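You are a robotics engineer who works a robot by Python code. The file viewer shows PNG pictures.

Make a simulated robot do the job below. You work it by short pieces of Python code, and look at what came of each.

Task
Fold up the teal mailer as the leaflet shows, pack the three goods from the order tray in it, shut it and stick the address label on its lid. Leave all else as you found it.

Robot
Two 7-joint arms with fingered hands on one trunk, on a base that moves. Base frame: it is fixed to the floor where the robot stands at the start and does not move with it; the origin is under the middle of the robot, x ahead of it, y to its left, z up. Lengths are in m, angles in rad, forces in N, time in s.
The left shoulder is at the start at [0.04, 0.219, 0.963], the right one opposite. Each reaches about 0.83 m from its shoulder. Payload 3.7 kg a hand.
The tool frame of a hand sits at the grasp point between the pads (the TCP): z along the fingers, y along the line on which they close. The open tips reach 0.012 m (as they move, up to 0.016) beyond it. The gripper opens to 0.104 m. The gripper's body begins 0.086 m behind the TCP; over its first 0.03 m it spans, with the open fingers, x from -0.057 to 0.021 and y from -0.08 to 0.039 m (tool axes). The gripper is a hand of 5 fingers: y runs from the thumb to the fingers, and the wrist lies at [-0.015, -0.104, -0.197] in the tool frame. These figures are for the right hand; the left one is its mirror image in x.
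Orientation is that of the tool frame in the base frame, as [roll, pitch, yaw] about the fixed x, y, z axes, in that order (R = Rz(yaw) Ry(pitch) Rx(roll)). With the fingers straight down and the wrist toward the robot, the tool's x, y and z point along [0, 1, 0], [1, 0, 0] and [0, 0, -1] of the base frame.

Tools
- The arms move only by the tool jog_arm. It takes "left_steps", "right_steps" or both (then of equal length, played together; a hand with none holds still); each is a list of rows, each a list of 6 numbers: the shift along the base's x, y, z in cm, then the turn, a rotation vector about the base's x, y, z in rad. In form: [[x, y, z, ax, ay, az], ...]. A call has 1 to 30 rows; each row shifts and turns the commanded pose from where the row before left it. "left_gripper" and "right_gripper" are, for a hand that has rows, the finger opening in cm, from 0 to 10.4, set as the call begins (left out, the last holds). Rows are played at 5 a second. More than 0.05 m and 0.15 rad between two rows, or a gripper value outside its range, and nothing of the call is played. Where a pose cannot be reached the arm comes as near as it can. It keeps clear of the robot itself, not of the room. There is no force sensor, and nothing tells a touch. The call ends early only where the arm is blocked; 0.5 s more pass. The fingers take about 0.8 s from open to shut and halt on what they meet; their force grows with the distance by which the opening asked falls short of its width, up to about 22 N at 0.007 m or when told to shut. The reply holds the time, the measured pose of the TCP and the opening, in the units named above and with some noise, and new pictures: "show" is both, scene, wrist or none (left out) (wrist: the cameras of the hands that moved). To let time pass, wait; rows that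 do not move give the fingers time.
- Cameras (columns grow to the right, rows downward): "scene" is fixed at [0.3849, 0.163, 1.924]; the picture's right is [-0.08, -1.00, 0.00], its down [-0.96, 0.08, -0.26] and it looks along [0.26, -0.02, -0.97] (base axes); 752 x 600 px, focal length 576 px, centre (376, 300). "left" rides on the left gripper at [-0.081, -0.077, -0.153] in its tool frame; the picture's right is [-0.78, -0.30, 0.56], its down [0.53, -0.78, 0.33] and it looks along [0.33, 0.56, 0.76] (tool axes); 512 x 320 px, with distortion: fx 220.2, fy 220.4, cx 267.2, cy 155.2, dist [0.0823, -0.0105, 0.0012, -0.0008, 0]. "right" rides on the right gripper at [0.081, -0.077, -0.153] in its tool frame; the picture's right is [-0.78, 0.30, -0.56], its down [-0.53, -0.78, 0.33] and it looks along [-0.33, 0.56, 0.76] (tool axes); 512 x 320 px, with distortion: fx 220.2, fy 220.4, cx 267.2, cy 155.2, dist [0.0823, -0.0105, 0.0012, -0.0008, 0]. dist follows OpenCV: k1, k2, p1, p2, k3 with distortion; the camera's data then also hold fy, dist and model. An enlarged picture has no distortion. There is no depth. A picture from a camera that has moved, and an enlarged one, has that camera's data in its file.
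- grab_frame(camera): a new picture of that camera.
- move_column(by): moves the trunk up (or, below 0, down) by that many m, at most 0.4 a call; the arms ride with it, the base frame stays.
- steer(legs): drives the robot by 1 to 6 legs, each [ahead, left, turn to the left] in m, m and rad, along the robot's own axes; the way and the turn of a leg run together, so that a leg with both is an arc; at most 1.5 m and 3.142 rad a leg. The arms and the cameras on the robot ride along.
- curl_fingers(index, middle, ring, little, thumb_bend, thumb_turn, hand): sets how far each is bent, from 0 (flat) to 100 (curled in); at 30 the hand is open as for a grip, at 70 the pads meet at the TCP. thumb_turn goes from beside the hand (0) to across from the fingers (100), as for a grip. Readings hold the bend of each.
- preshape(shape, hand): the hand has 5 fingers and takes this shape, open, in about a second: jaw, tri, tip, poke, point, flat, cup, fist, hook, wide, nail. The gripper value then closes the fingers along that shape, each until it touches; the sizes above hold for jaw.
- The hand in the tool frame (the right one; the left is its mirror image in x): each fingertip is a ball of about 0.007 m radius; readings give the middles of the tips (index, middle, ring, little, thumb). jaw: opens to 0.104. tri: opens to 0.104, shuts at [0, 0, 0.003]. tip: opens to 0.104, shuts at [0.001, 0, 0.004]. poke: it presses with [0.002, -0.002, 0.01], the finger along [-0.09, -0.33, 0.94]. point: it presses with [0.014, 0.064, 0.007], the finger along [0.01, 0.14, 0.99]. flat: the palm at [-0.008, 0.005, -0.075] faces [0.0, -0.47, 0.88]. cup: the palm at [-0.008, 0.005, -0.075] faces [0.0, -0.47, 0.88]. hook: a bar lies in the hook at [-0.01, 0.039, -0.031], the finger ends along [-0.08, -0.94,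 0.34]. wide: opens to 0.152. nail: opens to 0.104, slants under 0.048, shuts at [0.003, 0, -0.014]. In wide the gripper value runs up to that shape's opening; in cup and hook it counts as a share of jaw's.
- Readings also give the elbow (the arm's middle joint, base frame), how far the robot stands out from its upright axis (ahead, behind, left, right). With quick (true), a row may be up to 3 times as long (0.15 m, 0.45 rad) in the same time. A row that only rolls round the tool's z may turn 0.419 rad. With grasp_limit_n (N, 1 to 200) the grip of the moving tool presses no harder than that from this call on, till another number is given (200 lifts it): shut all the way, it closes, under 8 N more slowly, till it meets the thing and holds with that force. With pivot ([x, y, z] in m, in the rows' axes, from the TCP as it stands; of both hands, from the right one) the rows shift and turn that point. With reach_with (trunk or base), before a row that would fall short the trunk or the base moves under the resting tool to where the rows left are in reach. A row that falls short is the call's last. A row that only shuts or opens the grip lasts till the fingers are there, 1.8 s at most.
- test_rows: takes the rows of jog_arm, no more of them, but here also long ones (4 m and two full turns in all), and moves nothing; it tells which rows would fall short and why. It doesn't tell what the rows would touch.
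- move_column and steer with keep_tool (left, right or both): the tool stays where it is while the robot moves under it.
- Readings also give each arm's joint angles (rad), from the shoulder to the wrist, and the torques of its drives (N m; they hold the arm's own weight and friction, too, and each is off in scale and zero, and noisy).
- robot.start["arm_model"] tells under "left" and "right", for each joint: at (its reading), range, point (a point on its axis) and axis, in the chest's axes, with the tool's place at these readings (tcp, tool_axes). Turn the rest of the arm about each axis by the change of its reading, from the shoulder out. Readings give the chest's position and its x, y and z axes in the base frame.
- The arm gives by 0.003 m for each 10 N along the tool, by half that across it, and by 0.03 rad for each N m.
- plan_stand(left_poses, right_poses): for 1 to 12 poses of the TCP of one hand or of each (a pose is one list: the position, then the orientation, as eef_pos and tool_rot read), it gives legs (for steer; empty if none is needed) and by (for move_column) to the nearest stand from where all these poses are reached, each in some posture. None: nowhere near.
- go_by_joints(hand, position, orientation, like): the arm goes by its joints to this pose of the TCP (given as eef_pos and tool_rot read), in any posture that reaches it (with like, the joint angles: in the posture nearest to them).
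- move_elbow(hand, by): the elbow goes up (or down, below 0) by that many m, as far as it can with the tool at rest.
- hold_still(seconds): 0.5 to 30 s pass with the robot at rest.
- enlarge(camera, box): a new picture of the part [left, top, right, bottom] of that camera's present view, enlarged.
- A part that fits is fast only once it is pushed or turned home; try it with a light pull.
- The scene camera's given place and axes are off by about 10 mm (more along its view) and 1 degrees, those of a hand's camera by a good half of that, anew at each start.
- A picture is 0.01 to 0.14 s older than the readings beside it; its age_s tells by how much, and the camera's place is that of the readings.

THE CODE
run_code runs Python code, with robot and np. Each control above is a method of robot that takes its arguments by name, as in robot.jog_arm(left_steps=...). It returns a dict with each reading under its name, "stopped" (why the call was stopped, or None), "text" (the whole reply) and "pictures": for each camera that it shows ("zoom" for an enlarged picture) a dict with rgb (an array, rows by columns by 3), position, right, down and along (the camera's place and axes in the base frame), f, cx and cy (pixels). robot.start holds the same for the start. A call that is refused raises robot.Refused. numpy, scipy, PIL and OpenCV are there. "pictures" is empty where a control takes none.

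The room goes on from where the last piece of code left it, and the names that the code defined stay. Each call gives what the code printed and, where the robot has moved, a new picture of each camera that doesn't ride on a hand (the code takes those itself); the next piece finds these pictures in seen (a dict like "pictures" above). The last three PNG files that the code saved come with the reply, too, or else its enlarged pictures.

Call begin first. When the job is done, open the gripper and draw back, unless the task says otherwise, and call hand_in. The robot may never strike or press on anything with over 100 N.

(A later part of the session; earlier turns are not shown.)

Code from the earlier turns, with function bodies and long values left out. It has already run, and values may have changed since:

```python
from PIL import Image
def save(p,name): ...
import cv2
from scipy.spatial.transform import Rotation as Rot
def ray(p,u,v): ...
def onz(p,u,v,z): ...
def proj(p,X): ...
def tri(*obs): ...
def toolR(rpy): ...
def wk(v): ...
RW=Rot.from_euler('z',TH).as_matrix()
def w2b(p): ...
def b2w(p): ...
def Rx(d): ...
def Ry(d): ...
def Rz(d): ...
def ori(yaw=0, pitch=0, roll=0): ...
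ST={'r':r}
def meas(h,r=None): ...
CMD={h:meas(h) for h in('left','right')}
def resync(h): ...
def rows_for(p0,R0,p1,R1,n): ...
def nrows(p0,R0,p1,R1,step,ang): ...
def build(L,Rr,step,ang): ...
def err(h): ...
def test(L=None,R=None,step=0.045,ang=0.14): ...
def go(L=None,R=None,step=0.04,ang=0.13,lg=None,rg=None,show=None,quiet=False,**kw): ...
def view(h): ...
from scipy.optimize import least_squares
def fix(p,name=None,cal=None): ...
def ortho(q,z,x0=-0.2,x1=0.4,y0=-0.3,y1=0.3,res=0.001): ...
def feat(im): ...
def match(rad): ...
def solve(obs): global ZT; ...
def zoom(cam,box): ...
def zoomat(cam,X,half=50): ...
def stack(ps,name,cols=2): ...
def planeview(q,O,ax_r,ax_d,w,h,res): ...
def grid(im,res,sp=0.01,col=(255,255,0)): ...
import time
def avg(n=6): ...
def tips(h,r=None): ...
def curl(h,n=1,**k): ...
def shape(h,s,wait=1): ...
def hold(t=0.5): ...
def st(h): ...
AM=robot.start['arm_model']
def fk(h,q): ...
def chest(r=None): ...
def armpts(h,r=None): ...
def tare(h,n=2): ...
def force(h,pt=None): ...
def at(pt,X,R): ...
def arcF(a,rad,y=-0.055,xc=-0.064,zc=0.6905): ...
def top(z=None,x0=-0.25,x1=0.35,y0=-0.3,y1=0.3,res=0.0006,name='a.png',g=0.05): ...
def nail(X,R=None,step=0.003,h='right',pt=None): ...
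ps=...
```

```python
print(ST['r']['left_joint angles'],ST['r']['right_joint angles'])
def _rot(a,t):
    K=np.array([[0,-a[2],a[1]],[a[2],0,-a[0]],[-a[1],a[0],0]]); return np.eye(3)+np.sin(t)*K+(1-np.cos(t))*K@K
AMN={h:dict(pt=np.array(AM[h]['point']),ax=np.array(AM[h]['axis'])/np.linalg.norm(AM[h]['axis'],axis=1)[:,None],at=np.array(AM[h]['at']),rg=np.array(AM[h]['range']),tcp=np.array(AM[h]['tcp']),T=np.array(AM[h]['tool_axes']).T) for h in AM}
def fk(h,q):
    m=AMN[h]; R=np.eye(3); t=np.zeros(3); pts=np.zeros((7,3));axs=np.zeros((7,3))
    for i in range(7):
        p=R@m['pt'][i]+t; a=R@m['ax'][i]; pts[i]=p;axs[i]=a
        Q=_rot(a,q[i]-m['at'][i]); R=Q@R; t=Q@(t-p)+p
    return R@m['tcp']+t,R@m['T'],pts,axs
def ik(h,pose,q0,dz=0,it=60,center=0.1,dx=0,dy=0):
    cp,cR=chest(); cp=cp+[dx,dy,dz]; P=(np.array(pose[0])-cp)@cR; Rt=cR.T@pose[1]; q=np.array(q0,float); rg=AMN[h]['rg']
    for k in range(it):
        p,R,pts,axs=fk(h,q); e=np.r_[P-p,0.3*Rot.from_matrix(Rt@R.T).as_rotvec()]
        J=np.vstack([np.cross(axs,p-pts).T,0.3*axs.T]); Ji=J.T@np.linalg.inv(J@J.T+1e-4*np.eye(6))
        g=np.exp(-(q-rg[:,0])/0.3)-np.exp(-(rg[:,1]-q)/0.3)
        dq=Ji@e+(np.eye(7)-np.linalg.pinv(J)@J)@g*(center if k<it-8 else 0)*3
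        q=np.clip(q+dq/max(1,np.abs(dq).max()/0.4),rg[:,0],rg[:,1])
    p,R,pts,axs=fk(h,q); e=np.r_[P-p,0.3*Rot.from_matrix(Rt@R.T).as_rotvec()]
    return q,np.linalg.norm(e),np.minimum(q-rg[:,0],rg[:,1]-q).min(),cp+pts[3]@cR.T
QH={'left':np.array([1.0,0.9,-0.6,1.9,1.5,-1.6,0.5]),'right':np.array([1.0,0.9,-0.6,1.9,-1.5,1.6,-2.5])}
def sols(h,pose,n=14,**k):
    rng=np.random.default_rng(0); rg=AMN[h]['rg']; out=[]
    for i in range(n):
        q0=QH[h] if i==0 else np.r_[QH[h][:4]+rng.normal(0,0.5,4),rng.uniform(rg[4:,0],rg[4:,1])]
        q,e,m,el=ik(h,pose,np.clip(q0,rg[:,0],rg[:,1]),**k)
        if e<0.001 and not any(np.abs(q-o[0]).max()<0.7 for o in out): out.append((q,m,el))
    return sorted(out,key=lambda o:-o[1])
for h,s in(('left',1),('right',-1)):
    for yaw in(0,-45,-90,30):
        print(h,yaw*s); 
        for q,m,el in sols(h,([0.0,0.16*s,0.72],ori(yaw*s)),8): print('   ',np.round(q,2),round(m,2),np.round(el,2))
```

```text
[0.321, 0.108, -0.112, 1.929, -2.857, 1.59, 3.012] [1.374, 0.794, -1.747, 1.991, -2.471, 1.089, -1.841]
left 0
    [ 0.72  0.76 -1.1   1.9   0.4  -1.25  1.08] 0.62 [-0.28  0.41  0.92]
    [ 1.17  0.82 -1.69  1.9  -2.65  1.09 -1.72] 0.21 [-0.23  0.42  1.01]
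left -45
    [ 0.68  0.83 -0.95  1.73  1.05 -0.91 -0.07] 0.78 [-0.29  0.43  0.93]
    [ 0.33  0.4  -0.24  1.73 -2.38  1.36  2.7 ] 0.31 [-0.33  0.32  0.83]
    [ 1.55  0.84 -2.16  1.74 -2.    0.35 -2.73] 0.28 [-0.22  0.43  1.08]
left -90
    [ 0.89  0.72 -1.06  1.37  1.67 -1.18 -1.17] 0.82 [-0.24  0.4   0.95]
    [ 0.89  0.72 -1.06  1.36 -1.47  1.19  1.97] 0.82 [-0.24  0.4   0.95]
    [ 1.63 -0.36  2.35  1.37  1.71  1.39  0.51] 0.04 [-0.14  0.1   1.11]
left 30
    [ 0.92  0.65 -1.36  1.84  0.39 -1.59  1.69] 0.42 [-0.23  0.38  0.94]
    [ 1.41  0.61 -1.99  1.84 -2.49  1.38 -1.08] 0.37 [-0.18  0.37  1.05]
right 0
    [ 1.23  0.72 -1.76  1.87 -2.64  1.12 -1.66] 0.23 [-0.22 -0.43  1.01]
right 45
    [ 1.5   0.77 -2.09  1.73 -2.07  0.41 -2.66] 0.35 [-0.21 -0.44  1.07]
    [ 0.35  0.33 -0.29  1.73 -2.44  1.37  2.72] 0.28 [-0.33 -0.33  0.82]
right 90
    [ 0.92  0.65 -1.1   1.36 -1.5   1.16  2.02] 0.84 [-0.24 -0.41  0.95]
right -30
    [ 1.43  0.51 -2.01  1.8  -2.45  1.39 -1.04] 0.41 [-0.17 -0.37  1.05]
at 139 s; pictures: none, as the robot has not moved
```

```python
QH['right']=QH['left']=np.array([0.8,0.8,-1.0,1.9,0.8,-1.2,0.6])
def byj(h,pose,like=None):
    q=ik(h,pose,QH[h] if like is None else like)[0]
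    r=robot.go_by_joints(hand=h,position=w2b(pose[0]).tolist(),orientation=Rot.from_matrix(RW@pose[1]).as_euler('xyz').tolist(),like=q.tolist())
    ST['r']=r; CMD[h]=(np.array(pose[0],float),pose[1]); print(h,r['stopped'],np.round(q,2),r[h+'_joint angles'],*[np.round(x,1) for x in err(h)]); return r
go(L=([0.0,0.13,0.90],ori(-30)),R=([-0.03,-0.25,0.92],ori(10)))
byj('right',([-0.03,-0.25,0.92],ori(20)))
byj('left',([-0.02,0.12,0.90],ori(-30)))
```

```text
left [-0.0015  0.1293  0.9   ] err [-1.5 -0.7  0. ] [0.3 0.1 0.1] open 0.1038
right [-0.0317 -0.2508  0.9187] err [-1.7 -0.8 -1.3] [ 0.1 -0.   0.3] open 0.0199
right None [ 1.19  1.14 -1.06  2.12  1.17 -1.25  0.6 ] [1.145, 1.14, -1.009, 2.126, 1.162, -1.255, 0.585] [ 0.5 -0.3 -1.2] [ 0.2 -0.2  0.1]
left None [ 1.28  0.9  -1.23  2.09  1.08 -1.23  0.66] [1.257, 0.897, -1.203, 2.087, 1.075, -1.243, 0.654] [ 1.  -0.6  1.4] [-0.2  0.1 -0. ]
at 151 s; pictures: scene
```

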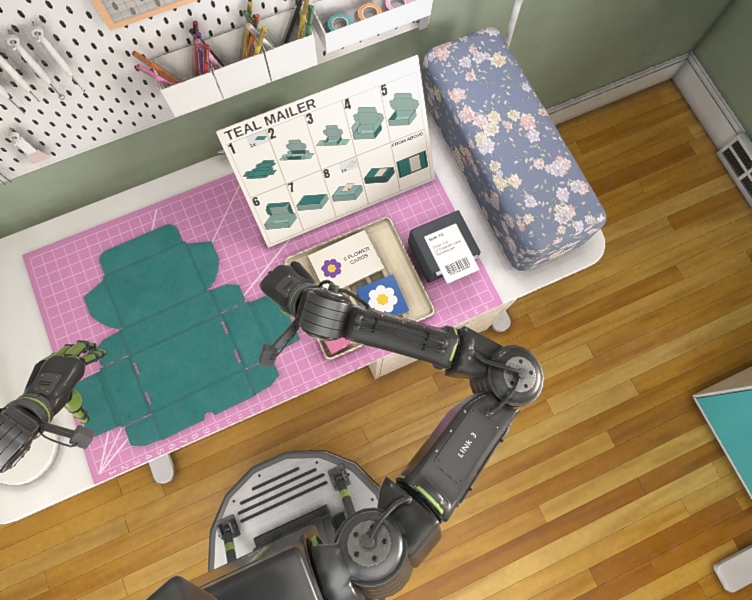

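```python
Z0=0.6932
PAN={}
def addp(n,par,hp,hd,poly): PAN[n]=dict(par=par,hp=np.array([*hp,0.]),hd=np.array([*hd,0.]),poly=np.array([[a,b,0.] for a,b in poly]))
addp('floor',None,(0,0),(1,0),[(-.0665,-.1068),(.0665,-.1068),(.0665,.1068),(-.0665,.1068)])
addp('front','floor',(-.0665,0),(0,1),[(-.0665,-.1045),(-.1285,-.1045),(-.1285,-.01),(-.119,0),(-.1285,.01),(-.1285,.1045),(-.0665,.1045)])
addp('back','floor',(.0665,0),(0,-1),[(.0665,-.1045),(.13,-.1045),(.13,.1045),(.0665,.1045)])
addp('lid','back',(.13,0),(0,-1),[(.13,-.0965),(.26,-.0965),(.26,.0965),(.13,.0965)])
addp('tuck','lid',(.26,0),(0,-1),[(.26,-.092),(.298,-.092),(.311,-.087),(.316,-.074),(.316,.074),(.311,.087),(.298,.092),(.26,.092)])
for s,n in((1,'L'),(-1,'R')):
    m=lambda P:[(a,b*s) for a,b in P]
    addp('fe'+n,'front',(0,.1045*s),(s,0),m([(-.0685,.1045),(-.0685,.1665),(-.111,.1665),(-.1245,.139),(-.1265,.1045)]))
    addp('be'+n,'back',(0,.1045*s),(s,0),m([(.0705,.1045),(.0705,.1665),(.112,.1665),(.1255,.139),(.1275,.1045)]))
    addp('w'+n,'lid',(0,.0965*s),(s,0),m([(.133,.0965),(.138,.112),(.152,.128),(.17,.142),(.188,.1505),(.234,.1505),(.253,.0965)]))
    addp('s'+n,'floor',(0,.1068*s),(s,0),m([(-.0675,.1068),(-.0675,.1705),(.0675,.1705),(.0675,.1068)]))
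    addp('t'+n,'s'+n,(0,.1705*s),(s,0),m([(-.064,.1705),(-.064,.1765),(.064,.1765),(.064,.1705)]))
    addp('i'+n,'t'+n,(0,.1765*s),(s,0),m([(-.0635,.1765),(-.0605,.2375),(-.046,.2375),(-.046,.24),(-.0235,.24),(-.0235,.2375),(.0235,.2375),(.0235,.24),(.046,.24),(.046,.2375),(.0605,.2375),(.0635,.1765)]))
M={k:0. for k in PAN}; M.update(x=0.003,y=0.003,yaw=2.0,z=0.,px=0.,py=0.)
def xf(n,M_=None):
    M_=M_ or M; p=PAN[n]
    if p['par'] is None: return Rz(M_['yaw'])@Ry(M_['py'])@Rx(M_['px']),np.array([M_['x'],M_['y'],Z0+M_['z']])
    R,t=xf(p['par'],M_); Q=_rot(p['hd'],np.radians(M_[n])); return R@Q,R@(p['hp']-Q@p['hp'])+t
def mp(n,a,b,c=0.,M_=None,**ov):
    R,t=xf(n,{**(M_ or M),**ov}); return R@np.array([a,b,c])+t
def B(x,y,z): return mp('floor',x,y,z)
def draw(p,only=None,M_=None,col=(255,255,0),gam=0.8):
    q=fix(p); im=(255*(np.asarray(p['rgb'])/255.)**gam).astype(np.uint8); o=im.copy()
    for n in (only or PAN):
        R,t=xf(n,M_); P=PAN[n]['poly']@R.T+t; P=np.vstack([P,P[:1]]); P=np.vstack([np.linspace(P[i],P[i+1],8) for i in range(len(P)-1)])
        d=(P-q['position'])@q['along']; uv=proj(q,P); ok=(d>0.02)&(np.abs(uv).max(1)<3000)
        for i in range(len(P)-1):
            if ok[i] and ok[i+1]: cv2.line(o,tuple((uv[i]*16).astype(int)),tuple((uv[i+1]*16).astype(int)),col,1,cv2.LINE_AA,4)
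    return cv2.addWeighted(im,0.4,o,0.6,0)
def fit(obs,keys):
    qs=[fix(o[0]) for o in obs]
    def f(x):
        M_={**M,**dict(zip(keys,x))}; return np.concatenate([(proj(q,mp(o[1],*o[2],M_=M_))[0]-o[3])/q['f']*np.linalg.norm(q['position']-B(0,0,0))*1000 for q,o in zip(qs,obs)])
    s=least_squares(f,[M[k] for k in keys],x_scale=[0.001 if k in'xyz' else 1 for k in keys]); M.update(zip(keys,map(float,s.x))); print({k:round(M[k],4) for k in keys},'res mm',np.round(s.fun,1))
def szoom(X=None,half=110):
    X=B(0,0,0.03) if X is None else X
    return zoomat('scene',X,half)
go(L=([-0.06,0.22,0.82],ori(-10)),R=([-0.06,-0.22,0.82],ori(10)))
shape('left','nail',0.5); shape('right','nail',0.5)
go(L=(None,None),R=(None,None),lg=4.5,rg=4.5,quiet=True); hold(1)
curl('left',thumb_bend=20,thumb_turn=70); curl('right',thumb_bend=20,thumb_turn=70); hold(1)
print(ST['r']['left_fingertips'],ST['r']['right_fingertips'])
s1=szoom(B(0.08,0,0),150); Image.fromarray(draw(s1)).save('a.png')
vl,vr=view('left'),view('right'); stack([draw(vl),draw(vr)],'b.png')
```

```text
left [-0.0582  0.2213  0.8208] err [1.8 1.3 0.8] [-0.3  0.1 -0.4] open 0.1039
right [-0.0599 -0.2195  0.8185] err [ 0.1  0.5 -1.5] [ 0.1  0.1 -0. ] open 0.0199
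left nail [30.0, 93.0, 95.0, 96.0, 30.0, 97.0] [[-0.0001, 0.0581, 0.0021], [0.0087, -0.0038, -0.047], [0.025, -0.0067, -0.0557], [0.0357, -0.0075, -0.0606], [-0.0004, -0.0599, 0.0024]]
right nail [32.0, 93.0, 95.0, 96.0, 35.0, 97.0] [[0.0002, 0.0577, 0.0023], [-0.0084, -0.0036, -0.0472], [-0.025, -0.0066, -0.0561], [-0.036, -0.0092, -0.0623], [0.0009, -0.0604, 0.0013]]
left [62.0, 93.0, 95.0, 96.0, 38.0, 98.0] [[-0.0007, 0.0287, -0.0142], [0.0087, -0.0038, -0.047], [0.025, -0.0067, -0.0557], [0.0368, -0.0081, -0.0626], [-0.0143, -0.054, -0.002]]
right [62.0, 93.0, 95.0, 96.0, 38.0, 96.0] [[0.0014, 0.0291, -0.014], [-0.0089, -0.0037, -0.0473], [-0.0246, -0.0067, -0.0551], [-0.037, -0.0084, -0.0616], [0.0151, -0.0588, -0.0011]]
[[-0.0007, 0.0287, -0.0142], [0.0087, -0.0038, -0.047], [0.025, -0.0067, -0.0557], [0.0368, -0.0081, -0.0626], [-0.0453, -0.0676, -0.0094]] [[0.0014, 0.0291, -0.014], [-0.0089, -0.0037, -0.0473], [-0.0246, -0.0067, -0.0551], [-0.037, -0.0084, -0.0616], [0.0418, -0.068, -0.0077]]
at 163 s; pictures: scene, a.png, b.png
```

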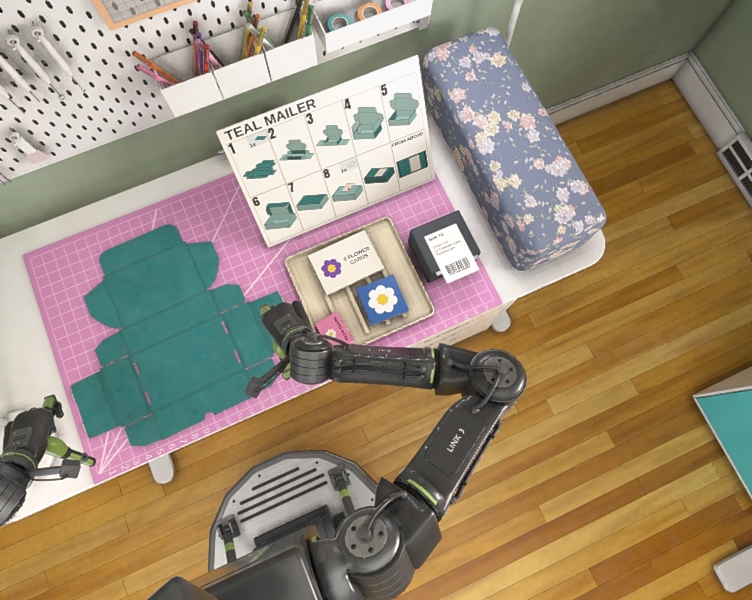

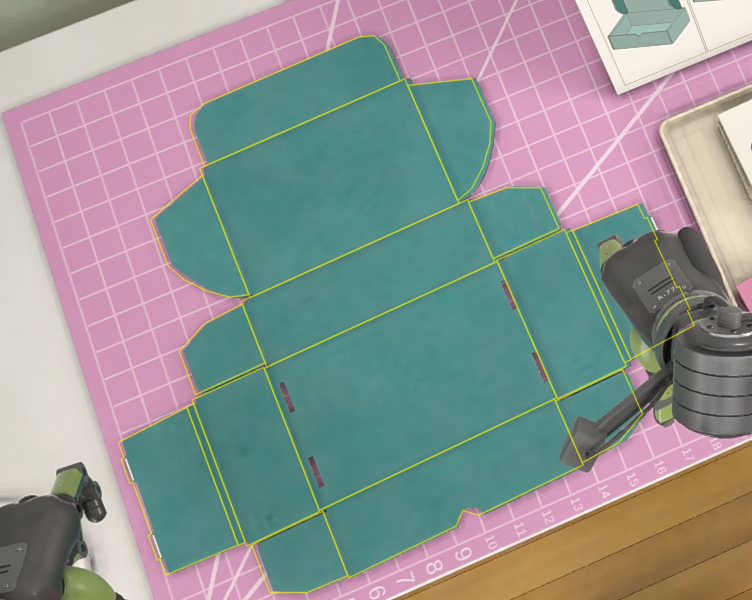

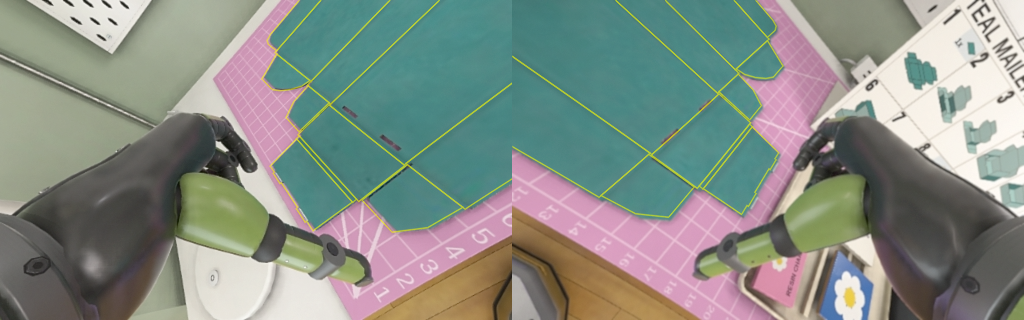

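```python
curl('left',thumb_turn=35); curl('right',thumb_turn=35); hold(1.5)
print(ST['r']['left_fingertips'][4],ST['r']['right_fingertips'][4])
IN={'left':np.array([-0.0007,0.0237,-0.0050]),'right':np.array([0.0014,0.0241,-0.0048])}
def G(h,pose,**k): return go(**{'L' if h=='left' else 'R':pose},**k)
def touch(h,pt,X,R,thr=2.5,dz=0.0015,zmin=0.684):
    X=np.array(X,float); G(h,at(pt,X+[0,0,0.003],R),quiet=True); G(h,at(pt,X,R),quiet=True); tare(h); log=[]
    while X[2]-dz>zmin:
        X[2]-=dz; G(h,at(pt,X,R),quiet=True); F=force(h,pt); p,Rm=meas(h); log.append((round(X[2],4),round((p+Rm@pt)[2],4),round(F[2],1)))
        if F[2]>thr: break
    print(h,[tuple(map(float,l)) for l in log]); return X[2]
RL,RR=ori(0,2),ori(0,2)
go(L=at(IN['left'],[0.075,0.207,0.73],RL),R=at(IN['right'],[0.088,-0.203,0.73],RR))
zl=touch('left',IN['left'],[0.075,0.207,0.698],RL); zr=touch('right',IN['right'],[0.088,-0.203,0.698],RR)
stack([draw(view('left')),draw(view('right'))],'b.png')
```

```text
left [62.0, 93.0, 95.0, 96.0, 30.0, 38.0] [[-0.0007, 0.0287, -0.0142], [0.0087, -0.0038, -0.047], [0.025, -0.0067, -0.0557], [0.0368, -0.0081, -0.0626], [-0.0821, -0.0585, -0.0331]]
right [62.0, 93.0, 95.0, 96.0, 27.0, 38.0] [[0.0014, 0.0291, -0.014], [-0.0089, -0.0037, -0.0473], [-0.0246, -0.0067, -0.0551], [-0.037, -0.0084, -0.0616], [0.0842, -0.0578, -0.0367]]
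[-0.0873, -0.0567, -0.0398] [0.088, -0.0573, -0.0396]
left [0.0535 0.2076 0.7233] err [ 2.  -0.1 -0.9] [-0.2  0.1 -0.3] open 0.11
right [ 0.0658 -0.2059  0.7237] err [ 1.7 -1.5 -0.7] [-0.1  0.   0.2] open 0.1099
left [(0.6965, 0.6965, 0.7), (0.695, 0.6947, 0.6), (0.6935, 0.6922, 1.0), (0.692, 0.6907, -1.0), (0.6905, 0.6912, 2.8)]
right [(0.6965, 0.6954, -0.5), (0.695, 0.6934, 1.1), (0.6935, 0.6933, 1.9), (0.692, 0.693, 0.2), (0.6905, 0.6912, 3.6)]
at 179 s; pictures: scene, b.png
```

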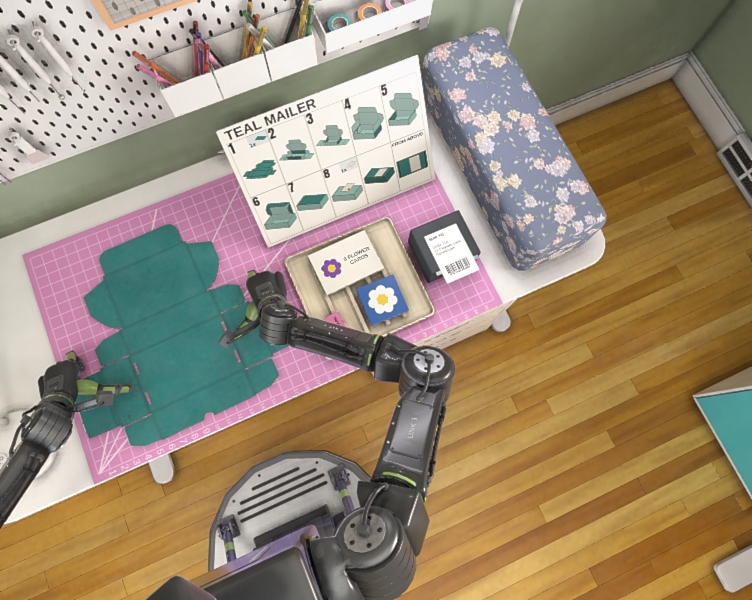

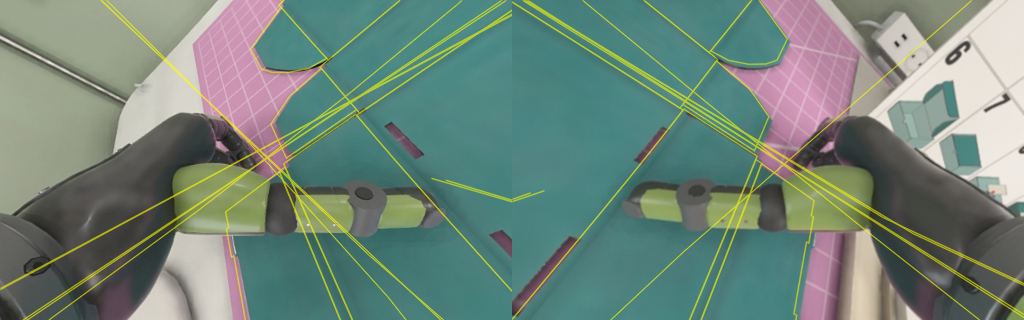

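```python
_proj=proj
def proj(p,X):
    uv=_proj(p,X)
    if 'dist' in p:
        D=np.atleast_2d(X)-np.array(p['position']); d=D@p['along']; r2=((D*D).sum(1)-d*d)/np.maximum(d*d,1e-9); uv[r2>4]=1e4
    return uv
go(L=[at(IN['left'],[0.060,0.207,0.6895],RL),at(IN['left'],[0.002,0.207,0.6895],RL)],R=[at(IN['right'],[0.060,-0.203,0.6895],RR),at(IN['right'],[0.002,-0.203,0.6895],RR)],step=0.005)
print(force('left',IN['left']),force('right',IN['right']))
go(L=[at(IN['left'],[0.008,0.207,0.693],RL),at(IN['left'],[0.008,0.21,0.78],RL)],R=[at(IN['right'],[0.008,-0.203,0.693],RR),at(IN['right'],[0.008,-0.22,0.78],RR)])
M.update(x=-0.059,y=0.002,yaw=0)
s1=szoom(B(0.08,0,0),150); Image.fromarray(draw(s1)).save('a.png')
```

```text
left [-0.0204  0.2079  0.6847] err [1.1 0.2 1. ] [-0.2 -0.2 -0.2] open 0.1104
right [-0.0219 -0.203   0.6853] err [-0.   1.4  1.4] [ 0.  -0.4  0.2] open 0.1107
[ 3.5553 -0.8095  2.226 ] [2.8147 0.2624 3.8392]
left [-0.0174  0.2113  0.7737] err [-1.9  0.6 -0.5] [-0.2  0.1 -0.2] open 0.1097
right [-0.0172 -0.2232  0.7737] err [-1.3 -1.8 -0.7] [-0.2  0.1  0.3] open 0.1098
at 184 s; pictures: scene, a.png
```

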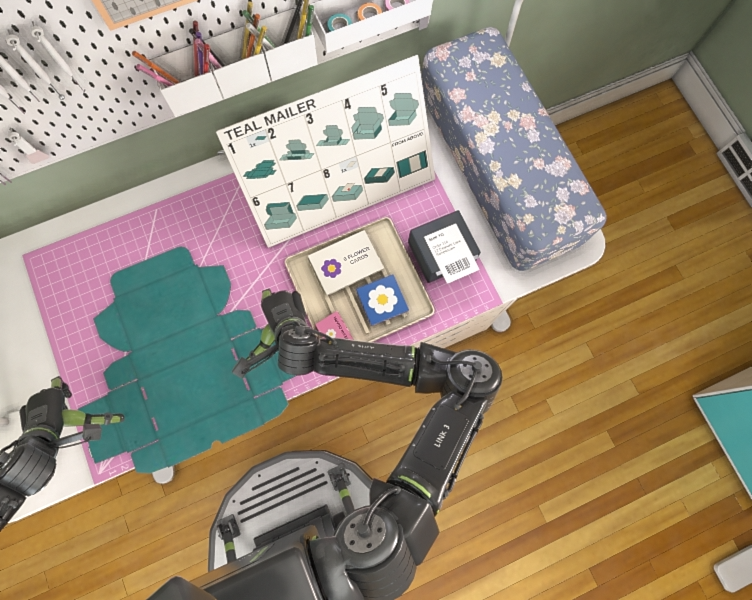

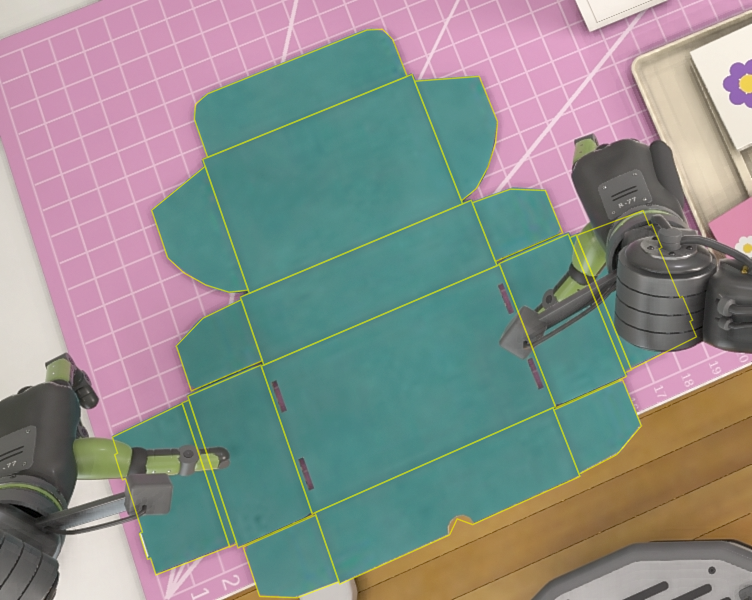

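```python
shape('left','jaw',0); shape('right','nail',1.0); go(L=(None,None),R=(None,None),lg=10.4,rg=4.5,quiet=True); hold(1.5); curl('right',index=93); hold(1.5)
print(ST['r']['left_fingertips'],ST['r']['right_fingertips'])
TH_=np.array(ST['r']['right_fingertips'][4])
RF=ori(0,22)
wp=[at(TH_,[-0.15,-0.12,0.76],RF),at(TH_,[-0.205,-0.045,0.73],RF),at(TH_,[-0.205,-0.045,0.681],RF),at(TH_,[-0.179,-0.045,0.681],RF)]
test(R=wp)
go(L=[(B(0.02,0.10,0.06),ori(-85)),(B(0.02,0.09,0.02),ori(-85))]); tare('left')
go(L=(B(0.02,0.09,0.004),None),step=0.005); print(force('left'),ST['r']['left_joint angles'])
```

```text
left jaw [30.0, 35.0, 33.0, 41.0, 33.0, 95.0] [[-0.0059, 0.0577, 0.0034], [0.0112, 0.0525, 0.0047], [0.0273, 0.0549, 0.0006], [0.0432, 0.0485, -0.0146], [-0.0035, -0.0602, 0.0021]]
right nail [30.0, 93.0, 95.0, 96.0, 18.0, 97.0] [[-0.0004, 0.0584, 0.004], [-0.0089, -0.0037, -0.0473], [-0.0246, -0.0067, -0.0551], [-0.037, -0.0084, -0.0616], [0.0003, -0.0593, 0.0008]]
right [80.0, 93.0, 95.0, 96.0, 40.0, 100.0] [[0.0064, 0.0025, -0.0252], [-0.0089, -0.0037, -0.0473], [-0.0246, -0.0067, -0.0551], [-0.0359, -0.0084, -0.0614], [0.0007, -0.0295, -0.0152]]
[[-0.0059, 0.0577, 0.0034], [0.0114, 0.0586, 0.0037], [0.0286, 0.0592, 0.0008], [0.043, 0.0561, -0.0173], [0.0001, -0.0608, 0.0013]] [[0.0037, -0.014, -0.0449], [-0.0089, -0.0037, -0.0473], [-0.0246, -0.0067, -0.0551], [-0.0359, -0.0084, -0.0614], [0.0007, -0.0295, -0.0152]]
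every row is in reach
left [-0.0382  0.0911  0.7144] err [ 0.8 -0.9  1.2] [0.  0.2 0.3] open 0.0989
left [-0.0366  0.0908  0.706 ] err [ 2.4 -1.2  8.8] [-1.4 -0.4  0.3] open 0.0972
[-1.319   0.8597 13.5194] [1.021, 0.742, -1.426, 1.576, 1.663, -0.836, -0.862]
at 199 s; pictures: scene
```

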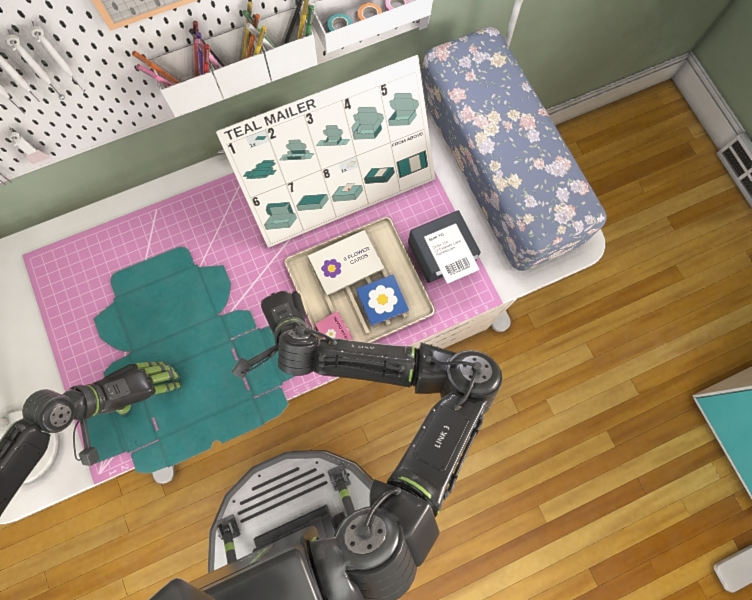

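```python
go(L=(B(0.02,0.09,0.001),None),quiet=True)
go(R=wp[:3],step=0.025); go(R=wp[3],step=0.008); tare('right')
ps=[draw(view('right'))]
def under(n,a,b,ang,r=0.0073,**ov): return mp(n,a,b,-(r+0.00075),**{n:ang},**ov)
for a in (0,5,10,15,20,30,45,60):
    nail(under('front',-0.119,-0.047,a),RF,step=0.004,pt=TH_)
    if a in(15,30,60):
        M['front']=a; ps+=[draw(view('right'))]
ps+=[draw(view('left'))]
stack(ps,'a.png')
```

```text
right [-0.1704 -0.0441  0.6764] err [ 1.5  1.6 -1.6] [ 0.2 -0.1  0.2] open 0.0197
right [-0.1466 -0.0464  0.6761] err [-0.7 -0.7 -1.9] [ 0.2 -0.1  0.2] open 0.0197
[-0.178  -0.045   0.6852] -> [-0.1793 -0.0446  0.6842] F [ 0.4  0.4 -0.1] [0.0007, -0.0295, -0.0152]
[-0.1785 -0.045   0.6898] -> [-0.1804 -0.0455  0.6875] F [-0.4 -0.3 -0.1] [0.0013, -0.0309, -0.0147]
[-0.1786 -0.045   0.6944] -> [-0.1786 -0.0451  0.6928] F [-0.6 -0.3 -1.4] [0.001, -0.031, -0.0147]
[-0.1783 -0.045   0.699 ] -> [-0.1794 -0.0435  0.6975] F [-0.8 -1.1 -2.6] [0.001, -0.031, -0.0147]
[-0.1776 -0.045   0.7036] -> [-0.1776 -0.0447  0.7028] F [-1.1 -0.9 -3.1] [0.001, -0.031, -0.0147]
[-0.175  -0.045   0.7125] -> [-0.1758 -0.0446  0.7117] F [-1.7 -0.1 -4.2] [0.0008, -0.0312, -0.0137]
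[-0.1683 -0.045   0.7246] -> [-0.169  -0.0455  0.7222] F [-2.7 -0.9 -4.6] [0.0008, -0.0312, -0.0137]
[-0.1587 -0.045   0.7346] -> [-0.1595 -0.0464  0.7322] F [-5.1 -2.6 -2.5] [-0.0004, -0.0317, -0.0135]
at 218 s; pictures: scene, a.png
```

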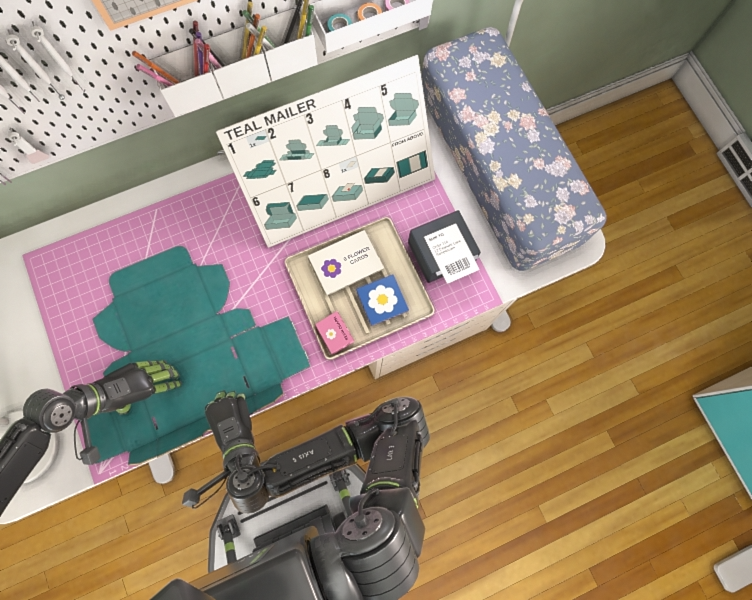

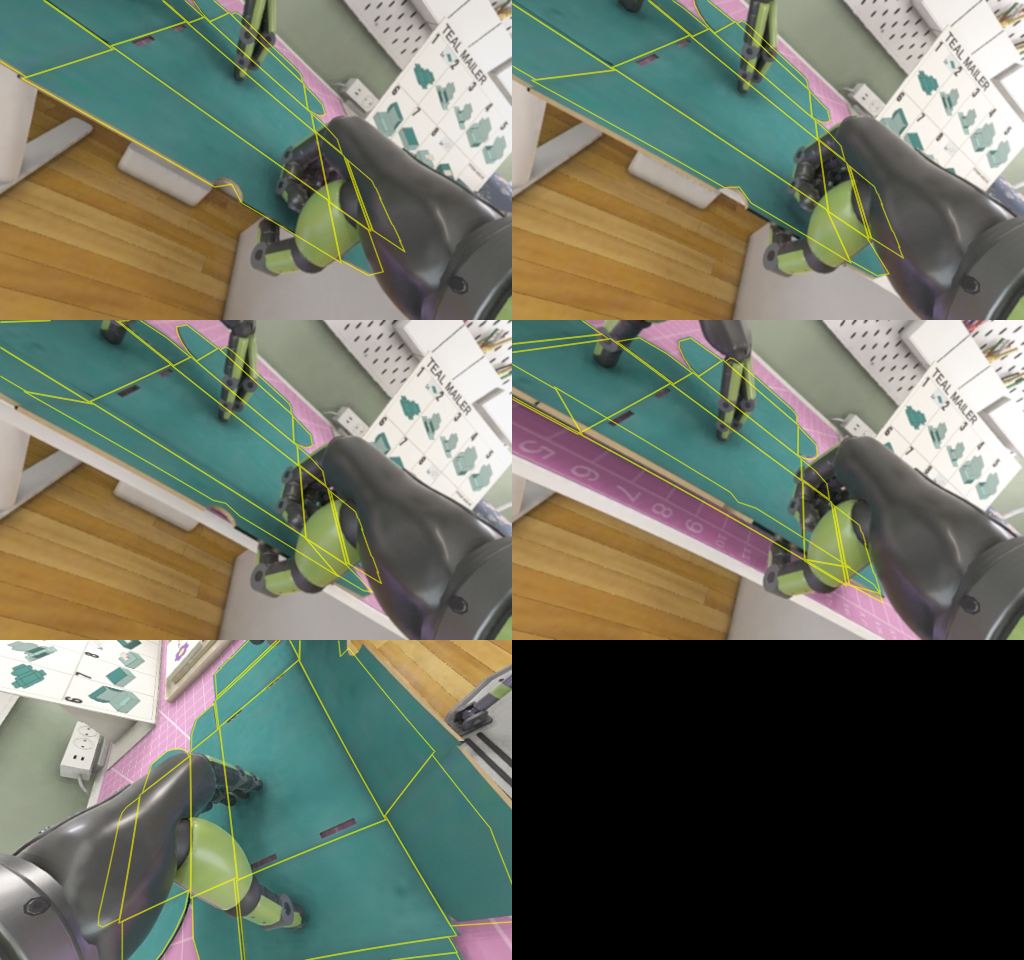

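```python
ps=[]
for a in (75,90,105,118):
    nail(under('front',-0.119,-0.047,a),RF,step=0.004,pt=TH_)
M['front']=110; vl=view('left'); vr=view('right'); ps+=[draw(vl,['floor','front','feL','feR','sL']),draw(vr,['floor','front','feL','feR','sL'])]
for a in (105,90,75,60,45):
    nail(under('front',-0.119,-0.047,a),RF,step=0.006,pt=TH_)
M['front']=75; vl2=view('left'); vr2=view('right'); ps+=[draw(vl2,['floor','front','feL','feR','sL']),draw(vr2,['floor','front','feL','feR','sL'])]
stack(ps,'a.png')
s1=szoom(B(-0.03,0,0),110); Image.fromarray(draw(s1)).save('b.png')
```

```text
[-0.1469 -0.045   0.7418] -> [-0.1486 -0.0449  0.7393] F [-4.8 -2.4 -3.2] [-0.0004, -0.0317, -0.0135]
[-0.1336 -0.045   0.7457] -> [-0.1363 -0.0439  0.7454] F [-6.5 -2.2 -1.9] [-0.0004, -0.0317, -0.0135]
[-0.1197 -0.045   0.746 ] -> [-0.1214 -0.0434  0.7456] F [-6.8 -1.6 -0.1] [0.0007, -0.0321, -0.0138]
[-0.108  -0.045   0.7433] -> [-0.1093 -0.0432  0.7433] F [-7.6 -1.8  1.8] [0.0007, -0.0321, -0.0138]
[-0.1197 -0.045   0.746 ] -> [-0.1187 -0.0453  0.7458] F [-4.2  0.3  1.3] [0.0009, -0.0312, -0.0152]
[-0.1336 -0.045   0.7457] -> [-0.1336 -0.0444  0.7455] F [-2.1 -0.5  0.5] [0.0009, -0.0312, -0.0152]
[-0.1469 -0.045   0.7418] -> [-0.1467 -0.0443  0.7417] F [-0.9  0.1  0.1] [0.0011, -0.0297, -0.0154]
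[-0.1587 -0.045   0.7346] -> [-0.1588 -0.0438  0.7362] F [-1.2 -0.9  3.3] [0.0011, -0.0297, -0.0154]
[-0.1683 -0.045   0.7246] -> [-0.1676 -0.0436  0.7246] F [-0.9 -0.9  2.5] [0.0011, -0.0297, -0.0154]
at 234 s; pictures: scene, a.png, b.png
```

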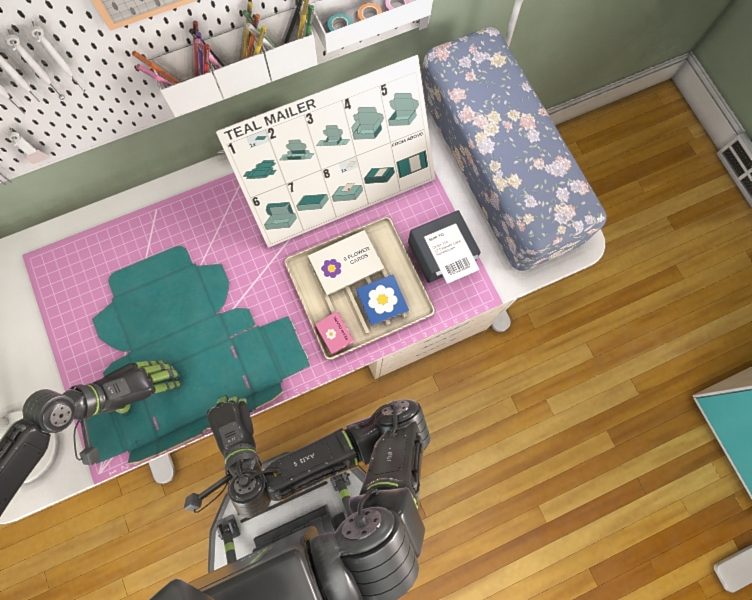

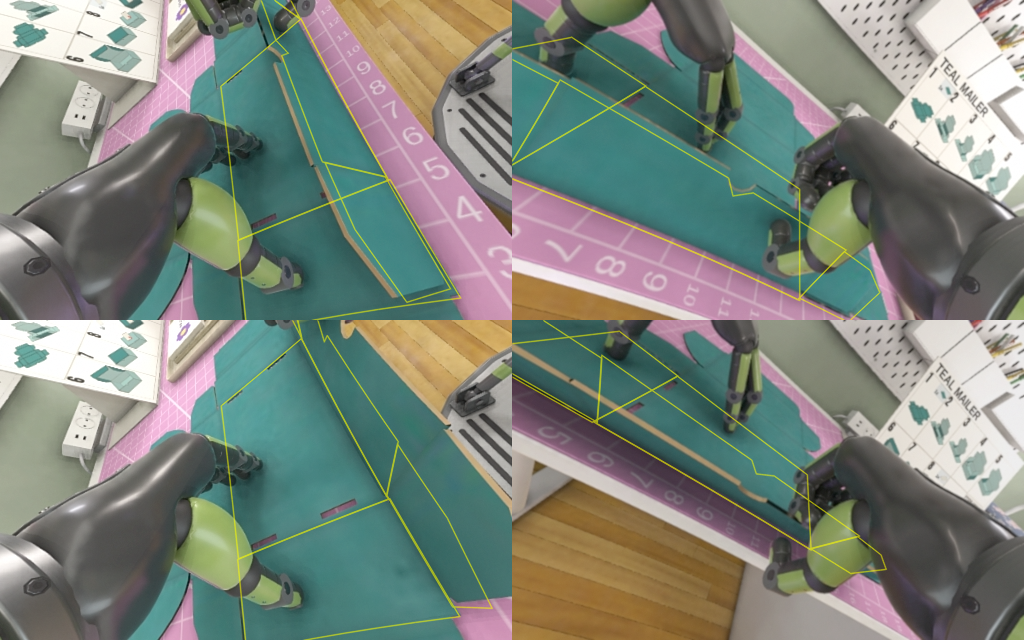

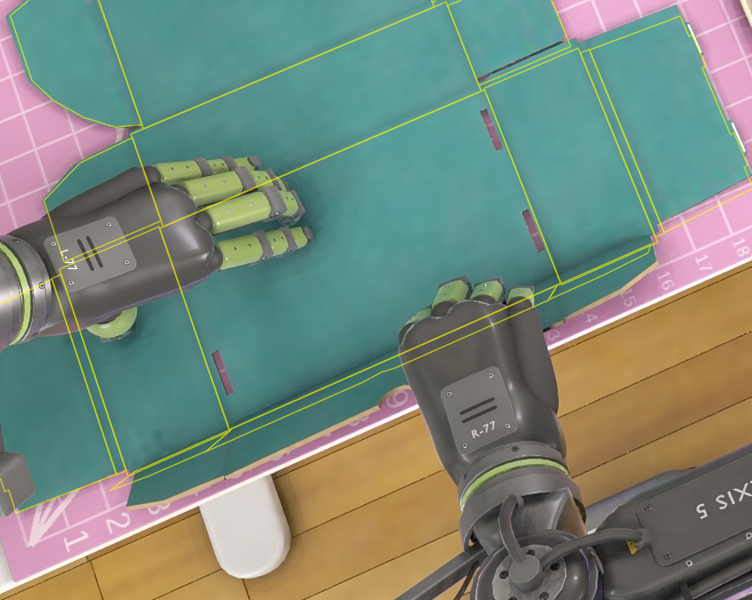

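```python
fit([(s1,'floor',(0.037,-0.1015),(491,130)),(s1,'floor',(-0.034,-0.1015),(532,230)),(s1,'floor',(-0.034,0.1015),(223,372)),(s1,'iR',(0.0605,-0.2375),(683,7))],['x','y','yaw'])
fit([(vl,'front',(-.1285,.1045),(313,165))],['front'])
fit([(vl2,'front',(-.1285,.1045),(445,108))],['front'])
hold(10); v3=view('left'); stack([draw(vl,['floor','front','feL']),draw(v3,['floor','front','feL'])],'a.png')
```

```text
{'x': -0.0562, 'y': 0.0001, 'yaw': 0.4769} res mm [ 1.4 -0.9  1.7  0.9 -0.5 -0.7 -2.6  0.8]
{'front': 113.9723} res mm [-1.2 -1.4]
{'front': 54.0242} res mm [-0.6 -3.9]
at 246 s; pictures: scene, a.png
```

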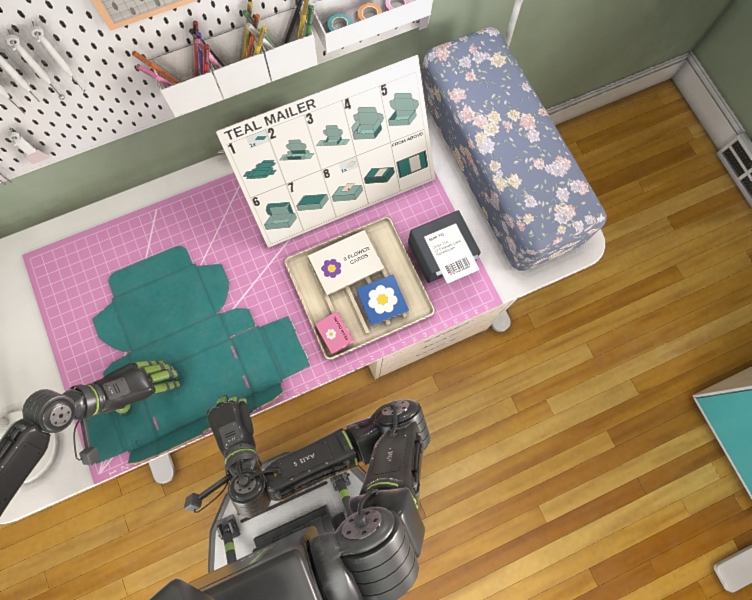

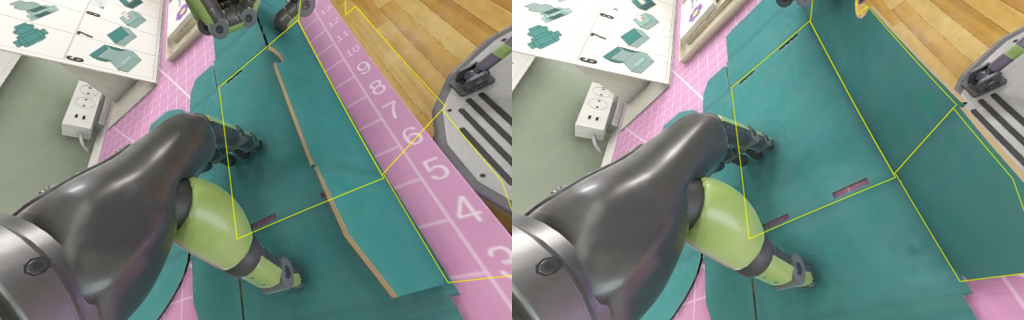

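```python
go(R=[at(TH_,[-0.168,-0.045,0.738],RF),at(TH_,[-0.165,-0.045,0.765],RF)],step=0.008)
M['front']=75
v3=view('left'); v4=view('right'); stack([draw(v3,['floor','front','feL']),draw(v4,['floor','front','feL'])],'a.png')
```

```text
right [-0.1327 -0.0451  0.762 ] err [-0.7  0.6  0. ] [ 0.1 -0.   0.1] open 0.0198
at 251 s; pictures: scene, a.png
```

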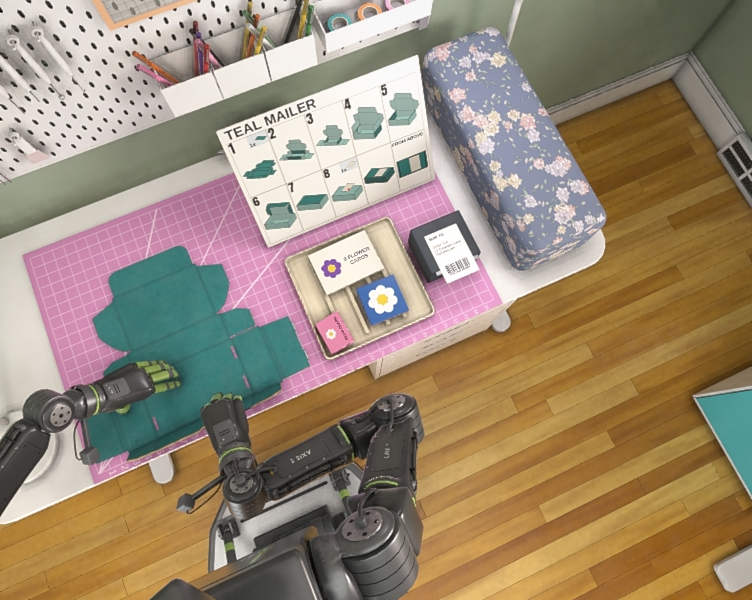

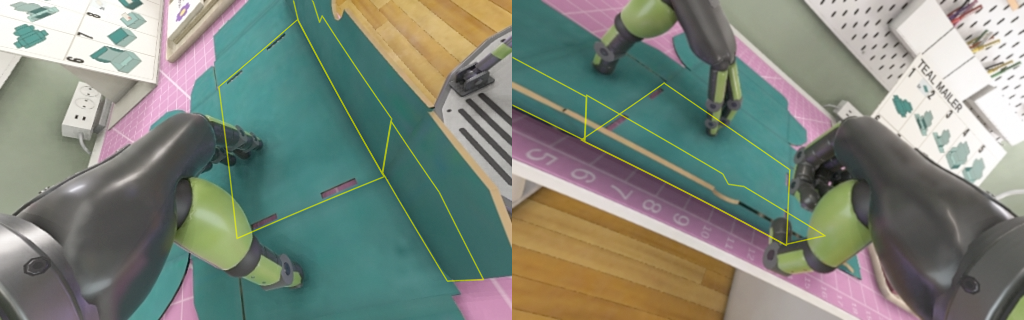

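```python
fit([(v3,'front',(-.1285,.1045),(430,111))],['front'])
go(L=[(B(0.02,0.09,0.02),None),(B(0.035,0.085,0.02),None),(B(0.035,0.085,0.001),None)],step=0.008)
def arc(h,pt,n,a,b,angs,Rs,step=0.006,r=0.0073,**ov):
    Rs=Rs if isinstance(Rs,list) else [Rs]*len(angs)
    G(h,[at(pt,under(n,a,b,x,r,**ov),R) for x,R in zip(angs,Rs)],step=step,quiet=True); p,Rm=meas(h); print(n,angs[-1],np.round(p+Rm@pt,4),'F',np.round(force(h,pt),1))
go(R=[at(TH_,[-0.166,-0.045,0.738],RF)],step=0.008,quiet=True)
arc('right',TH_,'front',-0.119,-0.047,[60,75,90,105,120],RF)
R2=ori(0,8)
arc('right',TH_,'front',-0.119,-0.047,[135,145,152],[ori(0,15),R2,R2])
M['front']=148; va=view('left')
arc('right',TH_,'front',-0.119,-0.047,[140,125,110,95,80,70],R2,step=0.01)
go(R=at(TH_,B(-0.1,-0.045,0.078),R2),step=0.01,quiet=True)
M['front']=85; vb=view('left'); stack([draw(va,['floor','front','feL']),draw(vb,['floor','front','feL'])],'a.png')
```

```text
{'front': 60.6257} res mm [-1.1 -4.7]
left [-0.0214  0.0849  0.7045] err [ 0.5 -0.5 10.3] [-1.3 -0.6  0.3] open 0.0965
front 120 [-0.1039 -0.0474  0.7432] F [-7.1 -0.8  1.1]
front 152 [-0.0841 -0.0458  0.7329] F [-11.8  -2.5  15.6]
front 70 [-0.1488 -0.0487  0.7429] F [ 0.8 -0.6  7.2]
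at 267 s; pictures: scene, a.png
```

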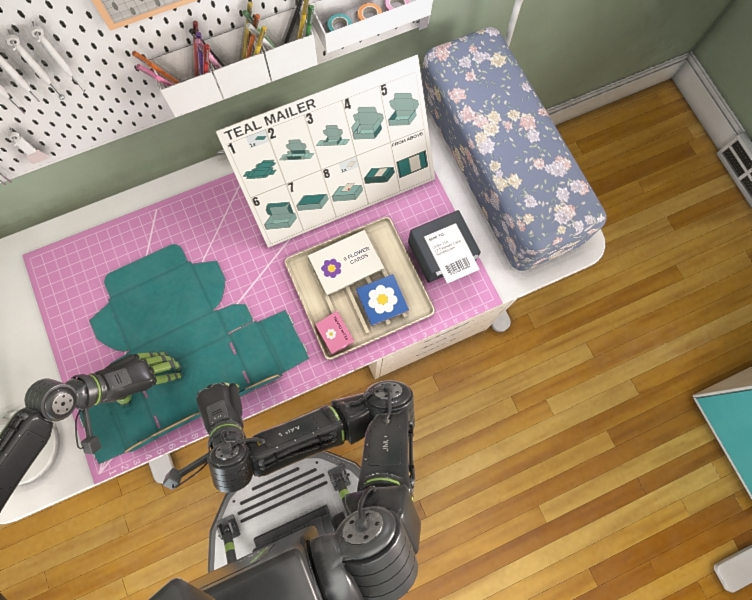

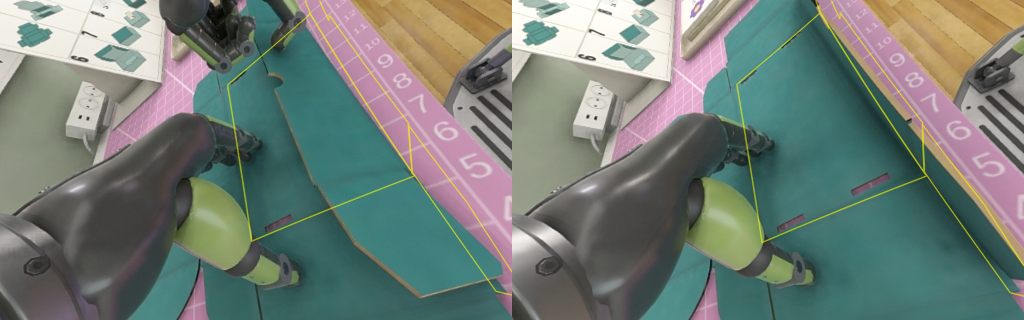

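```python
s1=szoom(B(0.06,-0.03,0),150)
stack([draw(s1)],'b.png',1)
za=zoomat('left',B(-0.06,0.1,0.03),90); stack([draw(za,['floor','front','feL']),za,va,vb],'a.png')
```

```text
at 270 s; pictures: b.png, a.png
```

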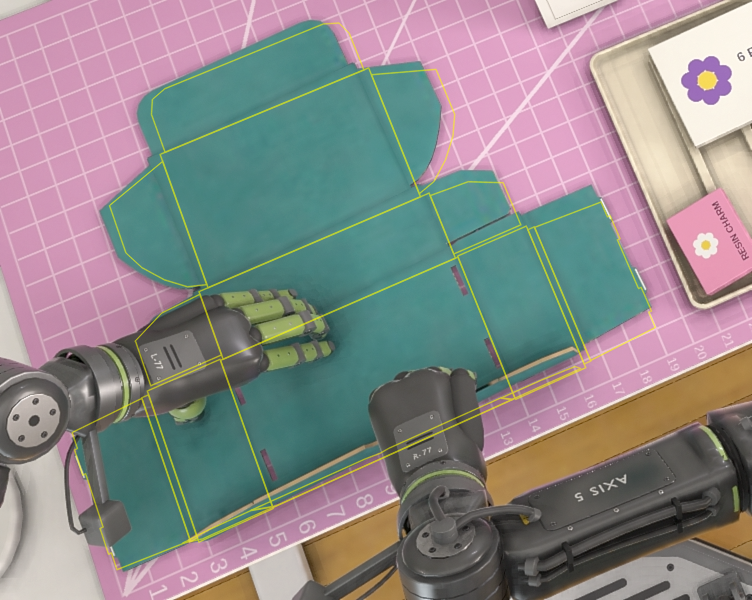

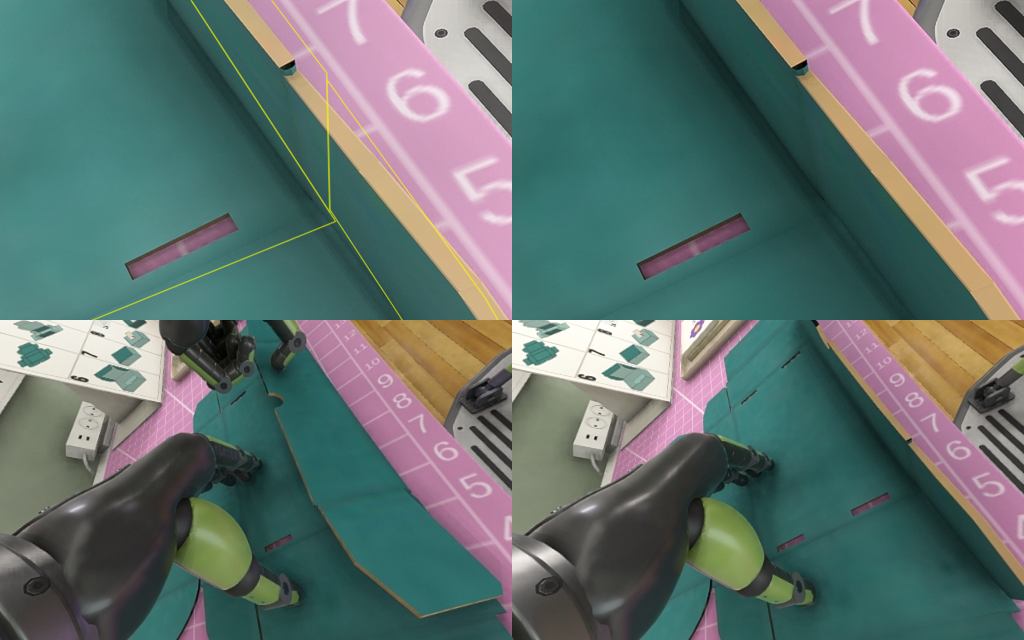

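```python
from scipy.optimize import minimize
def masks(p):
    f=cv2.GaussianBlur(np.asarray(p['rgb']),(0,0),0.7).astype(np.float32); r,g,b=f[...,0],f[...,1],f[...,2]
    teal=(g>r*1.25+2)&(b>r*1.2+2)&(g>b*0.9); pink=(r>g*1.12)&(b>g*1.05)&(r>70); white=(r>170)&(g>160)&(b>150)&~teal
    return teal,pink|white
def render(q,M_,sc=1):
    m=np.zeros(np.asarray(q['rgb']).shape[:2],np.uint8)
    for n in PAN:
        R,t=xf(n,M_); P=PAN[n]['poly']@R.T+t
        if 'dist' in q: P=np.vstack([np.linspace(P[i],P[(i+1)%len(P)],5)[:-1] for i in range(len(P))])
        d=(P-q['position'])@q['along']; uv=proj(q,P); ok=(d>0.01)&(np.abs(uv).max(1)<9000)
        if ok.sum()>2: cv2.fillPoly(m,[np.round(uv[ok]*16).astype(np.int32)],255,cv2.LINE_AA,4)
    return m
def auto(ps,keys):
    D=[]
    for p in ps:
        t,k=masks(p); D.append((fix(p),k.astype(np.float32)-t.astype(np.float32)))
    sc=np.array([0.001 if k in('x','y','z') else (0.3 if k in('yaw','px','py') else 1.5) for k in keys]); x0=np.array([M[k] for k in keys])
    def f(x):
        M_={**M,**dict(zip(keys,x0+x*sc))}; return sum(float((render(q,M_)*w).sum()) for q,w in D)/255
    n=len(keys); x=np.zeros(n)
    for s in (5,1.5):
        x=minimize(f,x,method='Nelder-Mead',options=dict(initial_simplex=np.vstack([x,x+np.eye(n)*s]),xatol=0.1,fatol=1,maxfev=120*n)).x
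    M.update(zip(keys,map(float,x0+x*sc))); print({k:round(M[k],4) for k in keys})
t0=time.time(); M['front']=90; auto([s1],['x','y','yaw']); print(time.time()-t0)
fit([(va,'front',(-.1285,.1045),(314,184))],['front'])
fit([(za,'front',(-.1285,.1045),(289,62))],['front'])
stack([draw(s1)],'b.png',1)
```

```text
{'x': -0.0498, 'y': -0.0008, 'yaw': 3.15}
1.3408010005950928
{'front': 139.225} res mm [0. 0.]
{'front': 86.3472} res mm [-0.1 -0.1]
at 270 s; pictures: b.png
```

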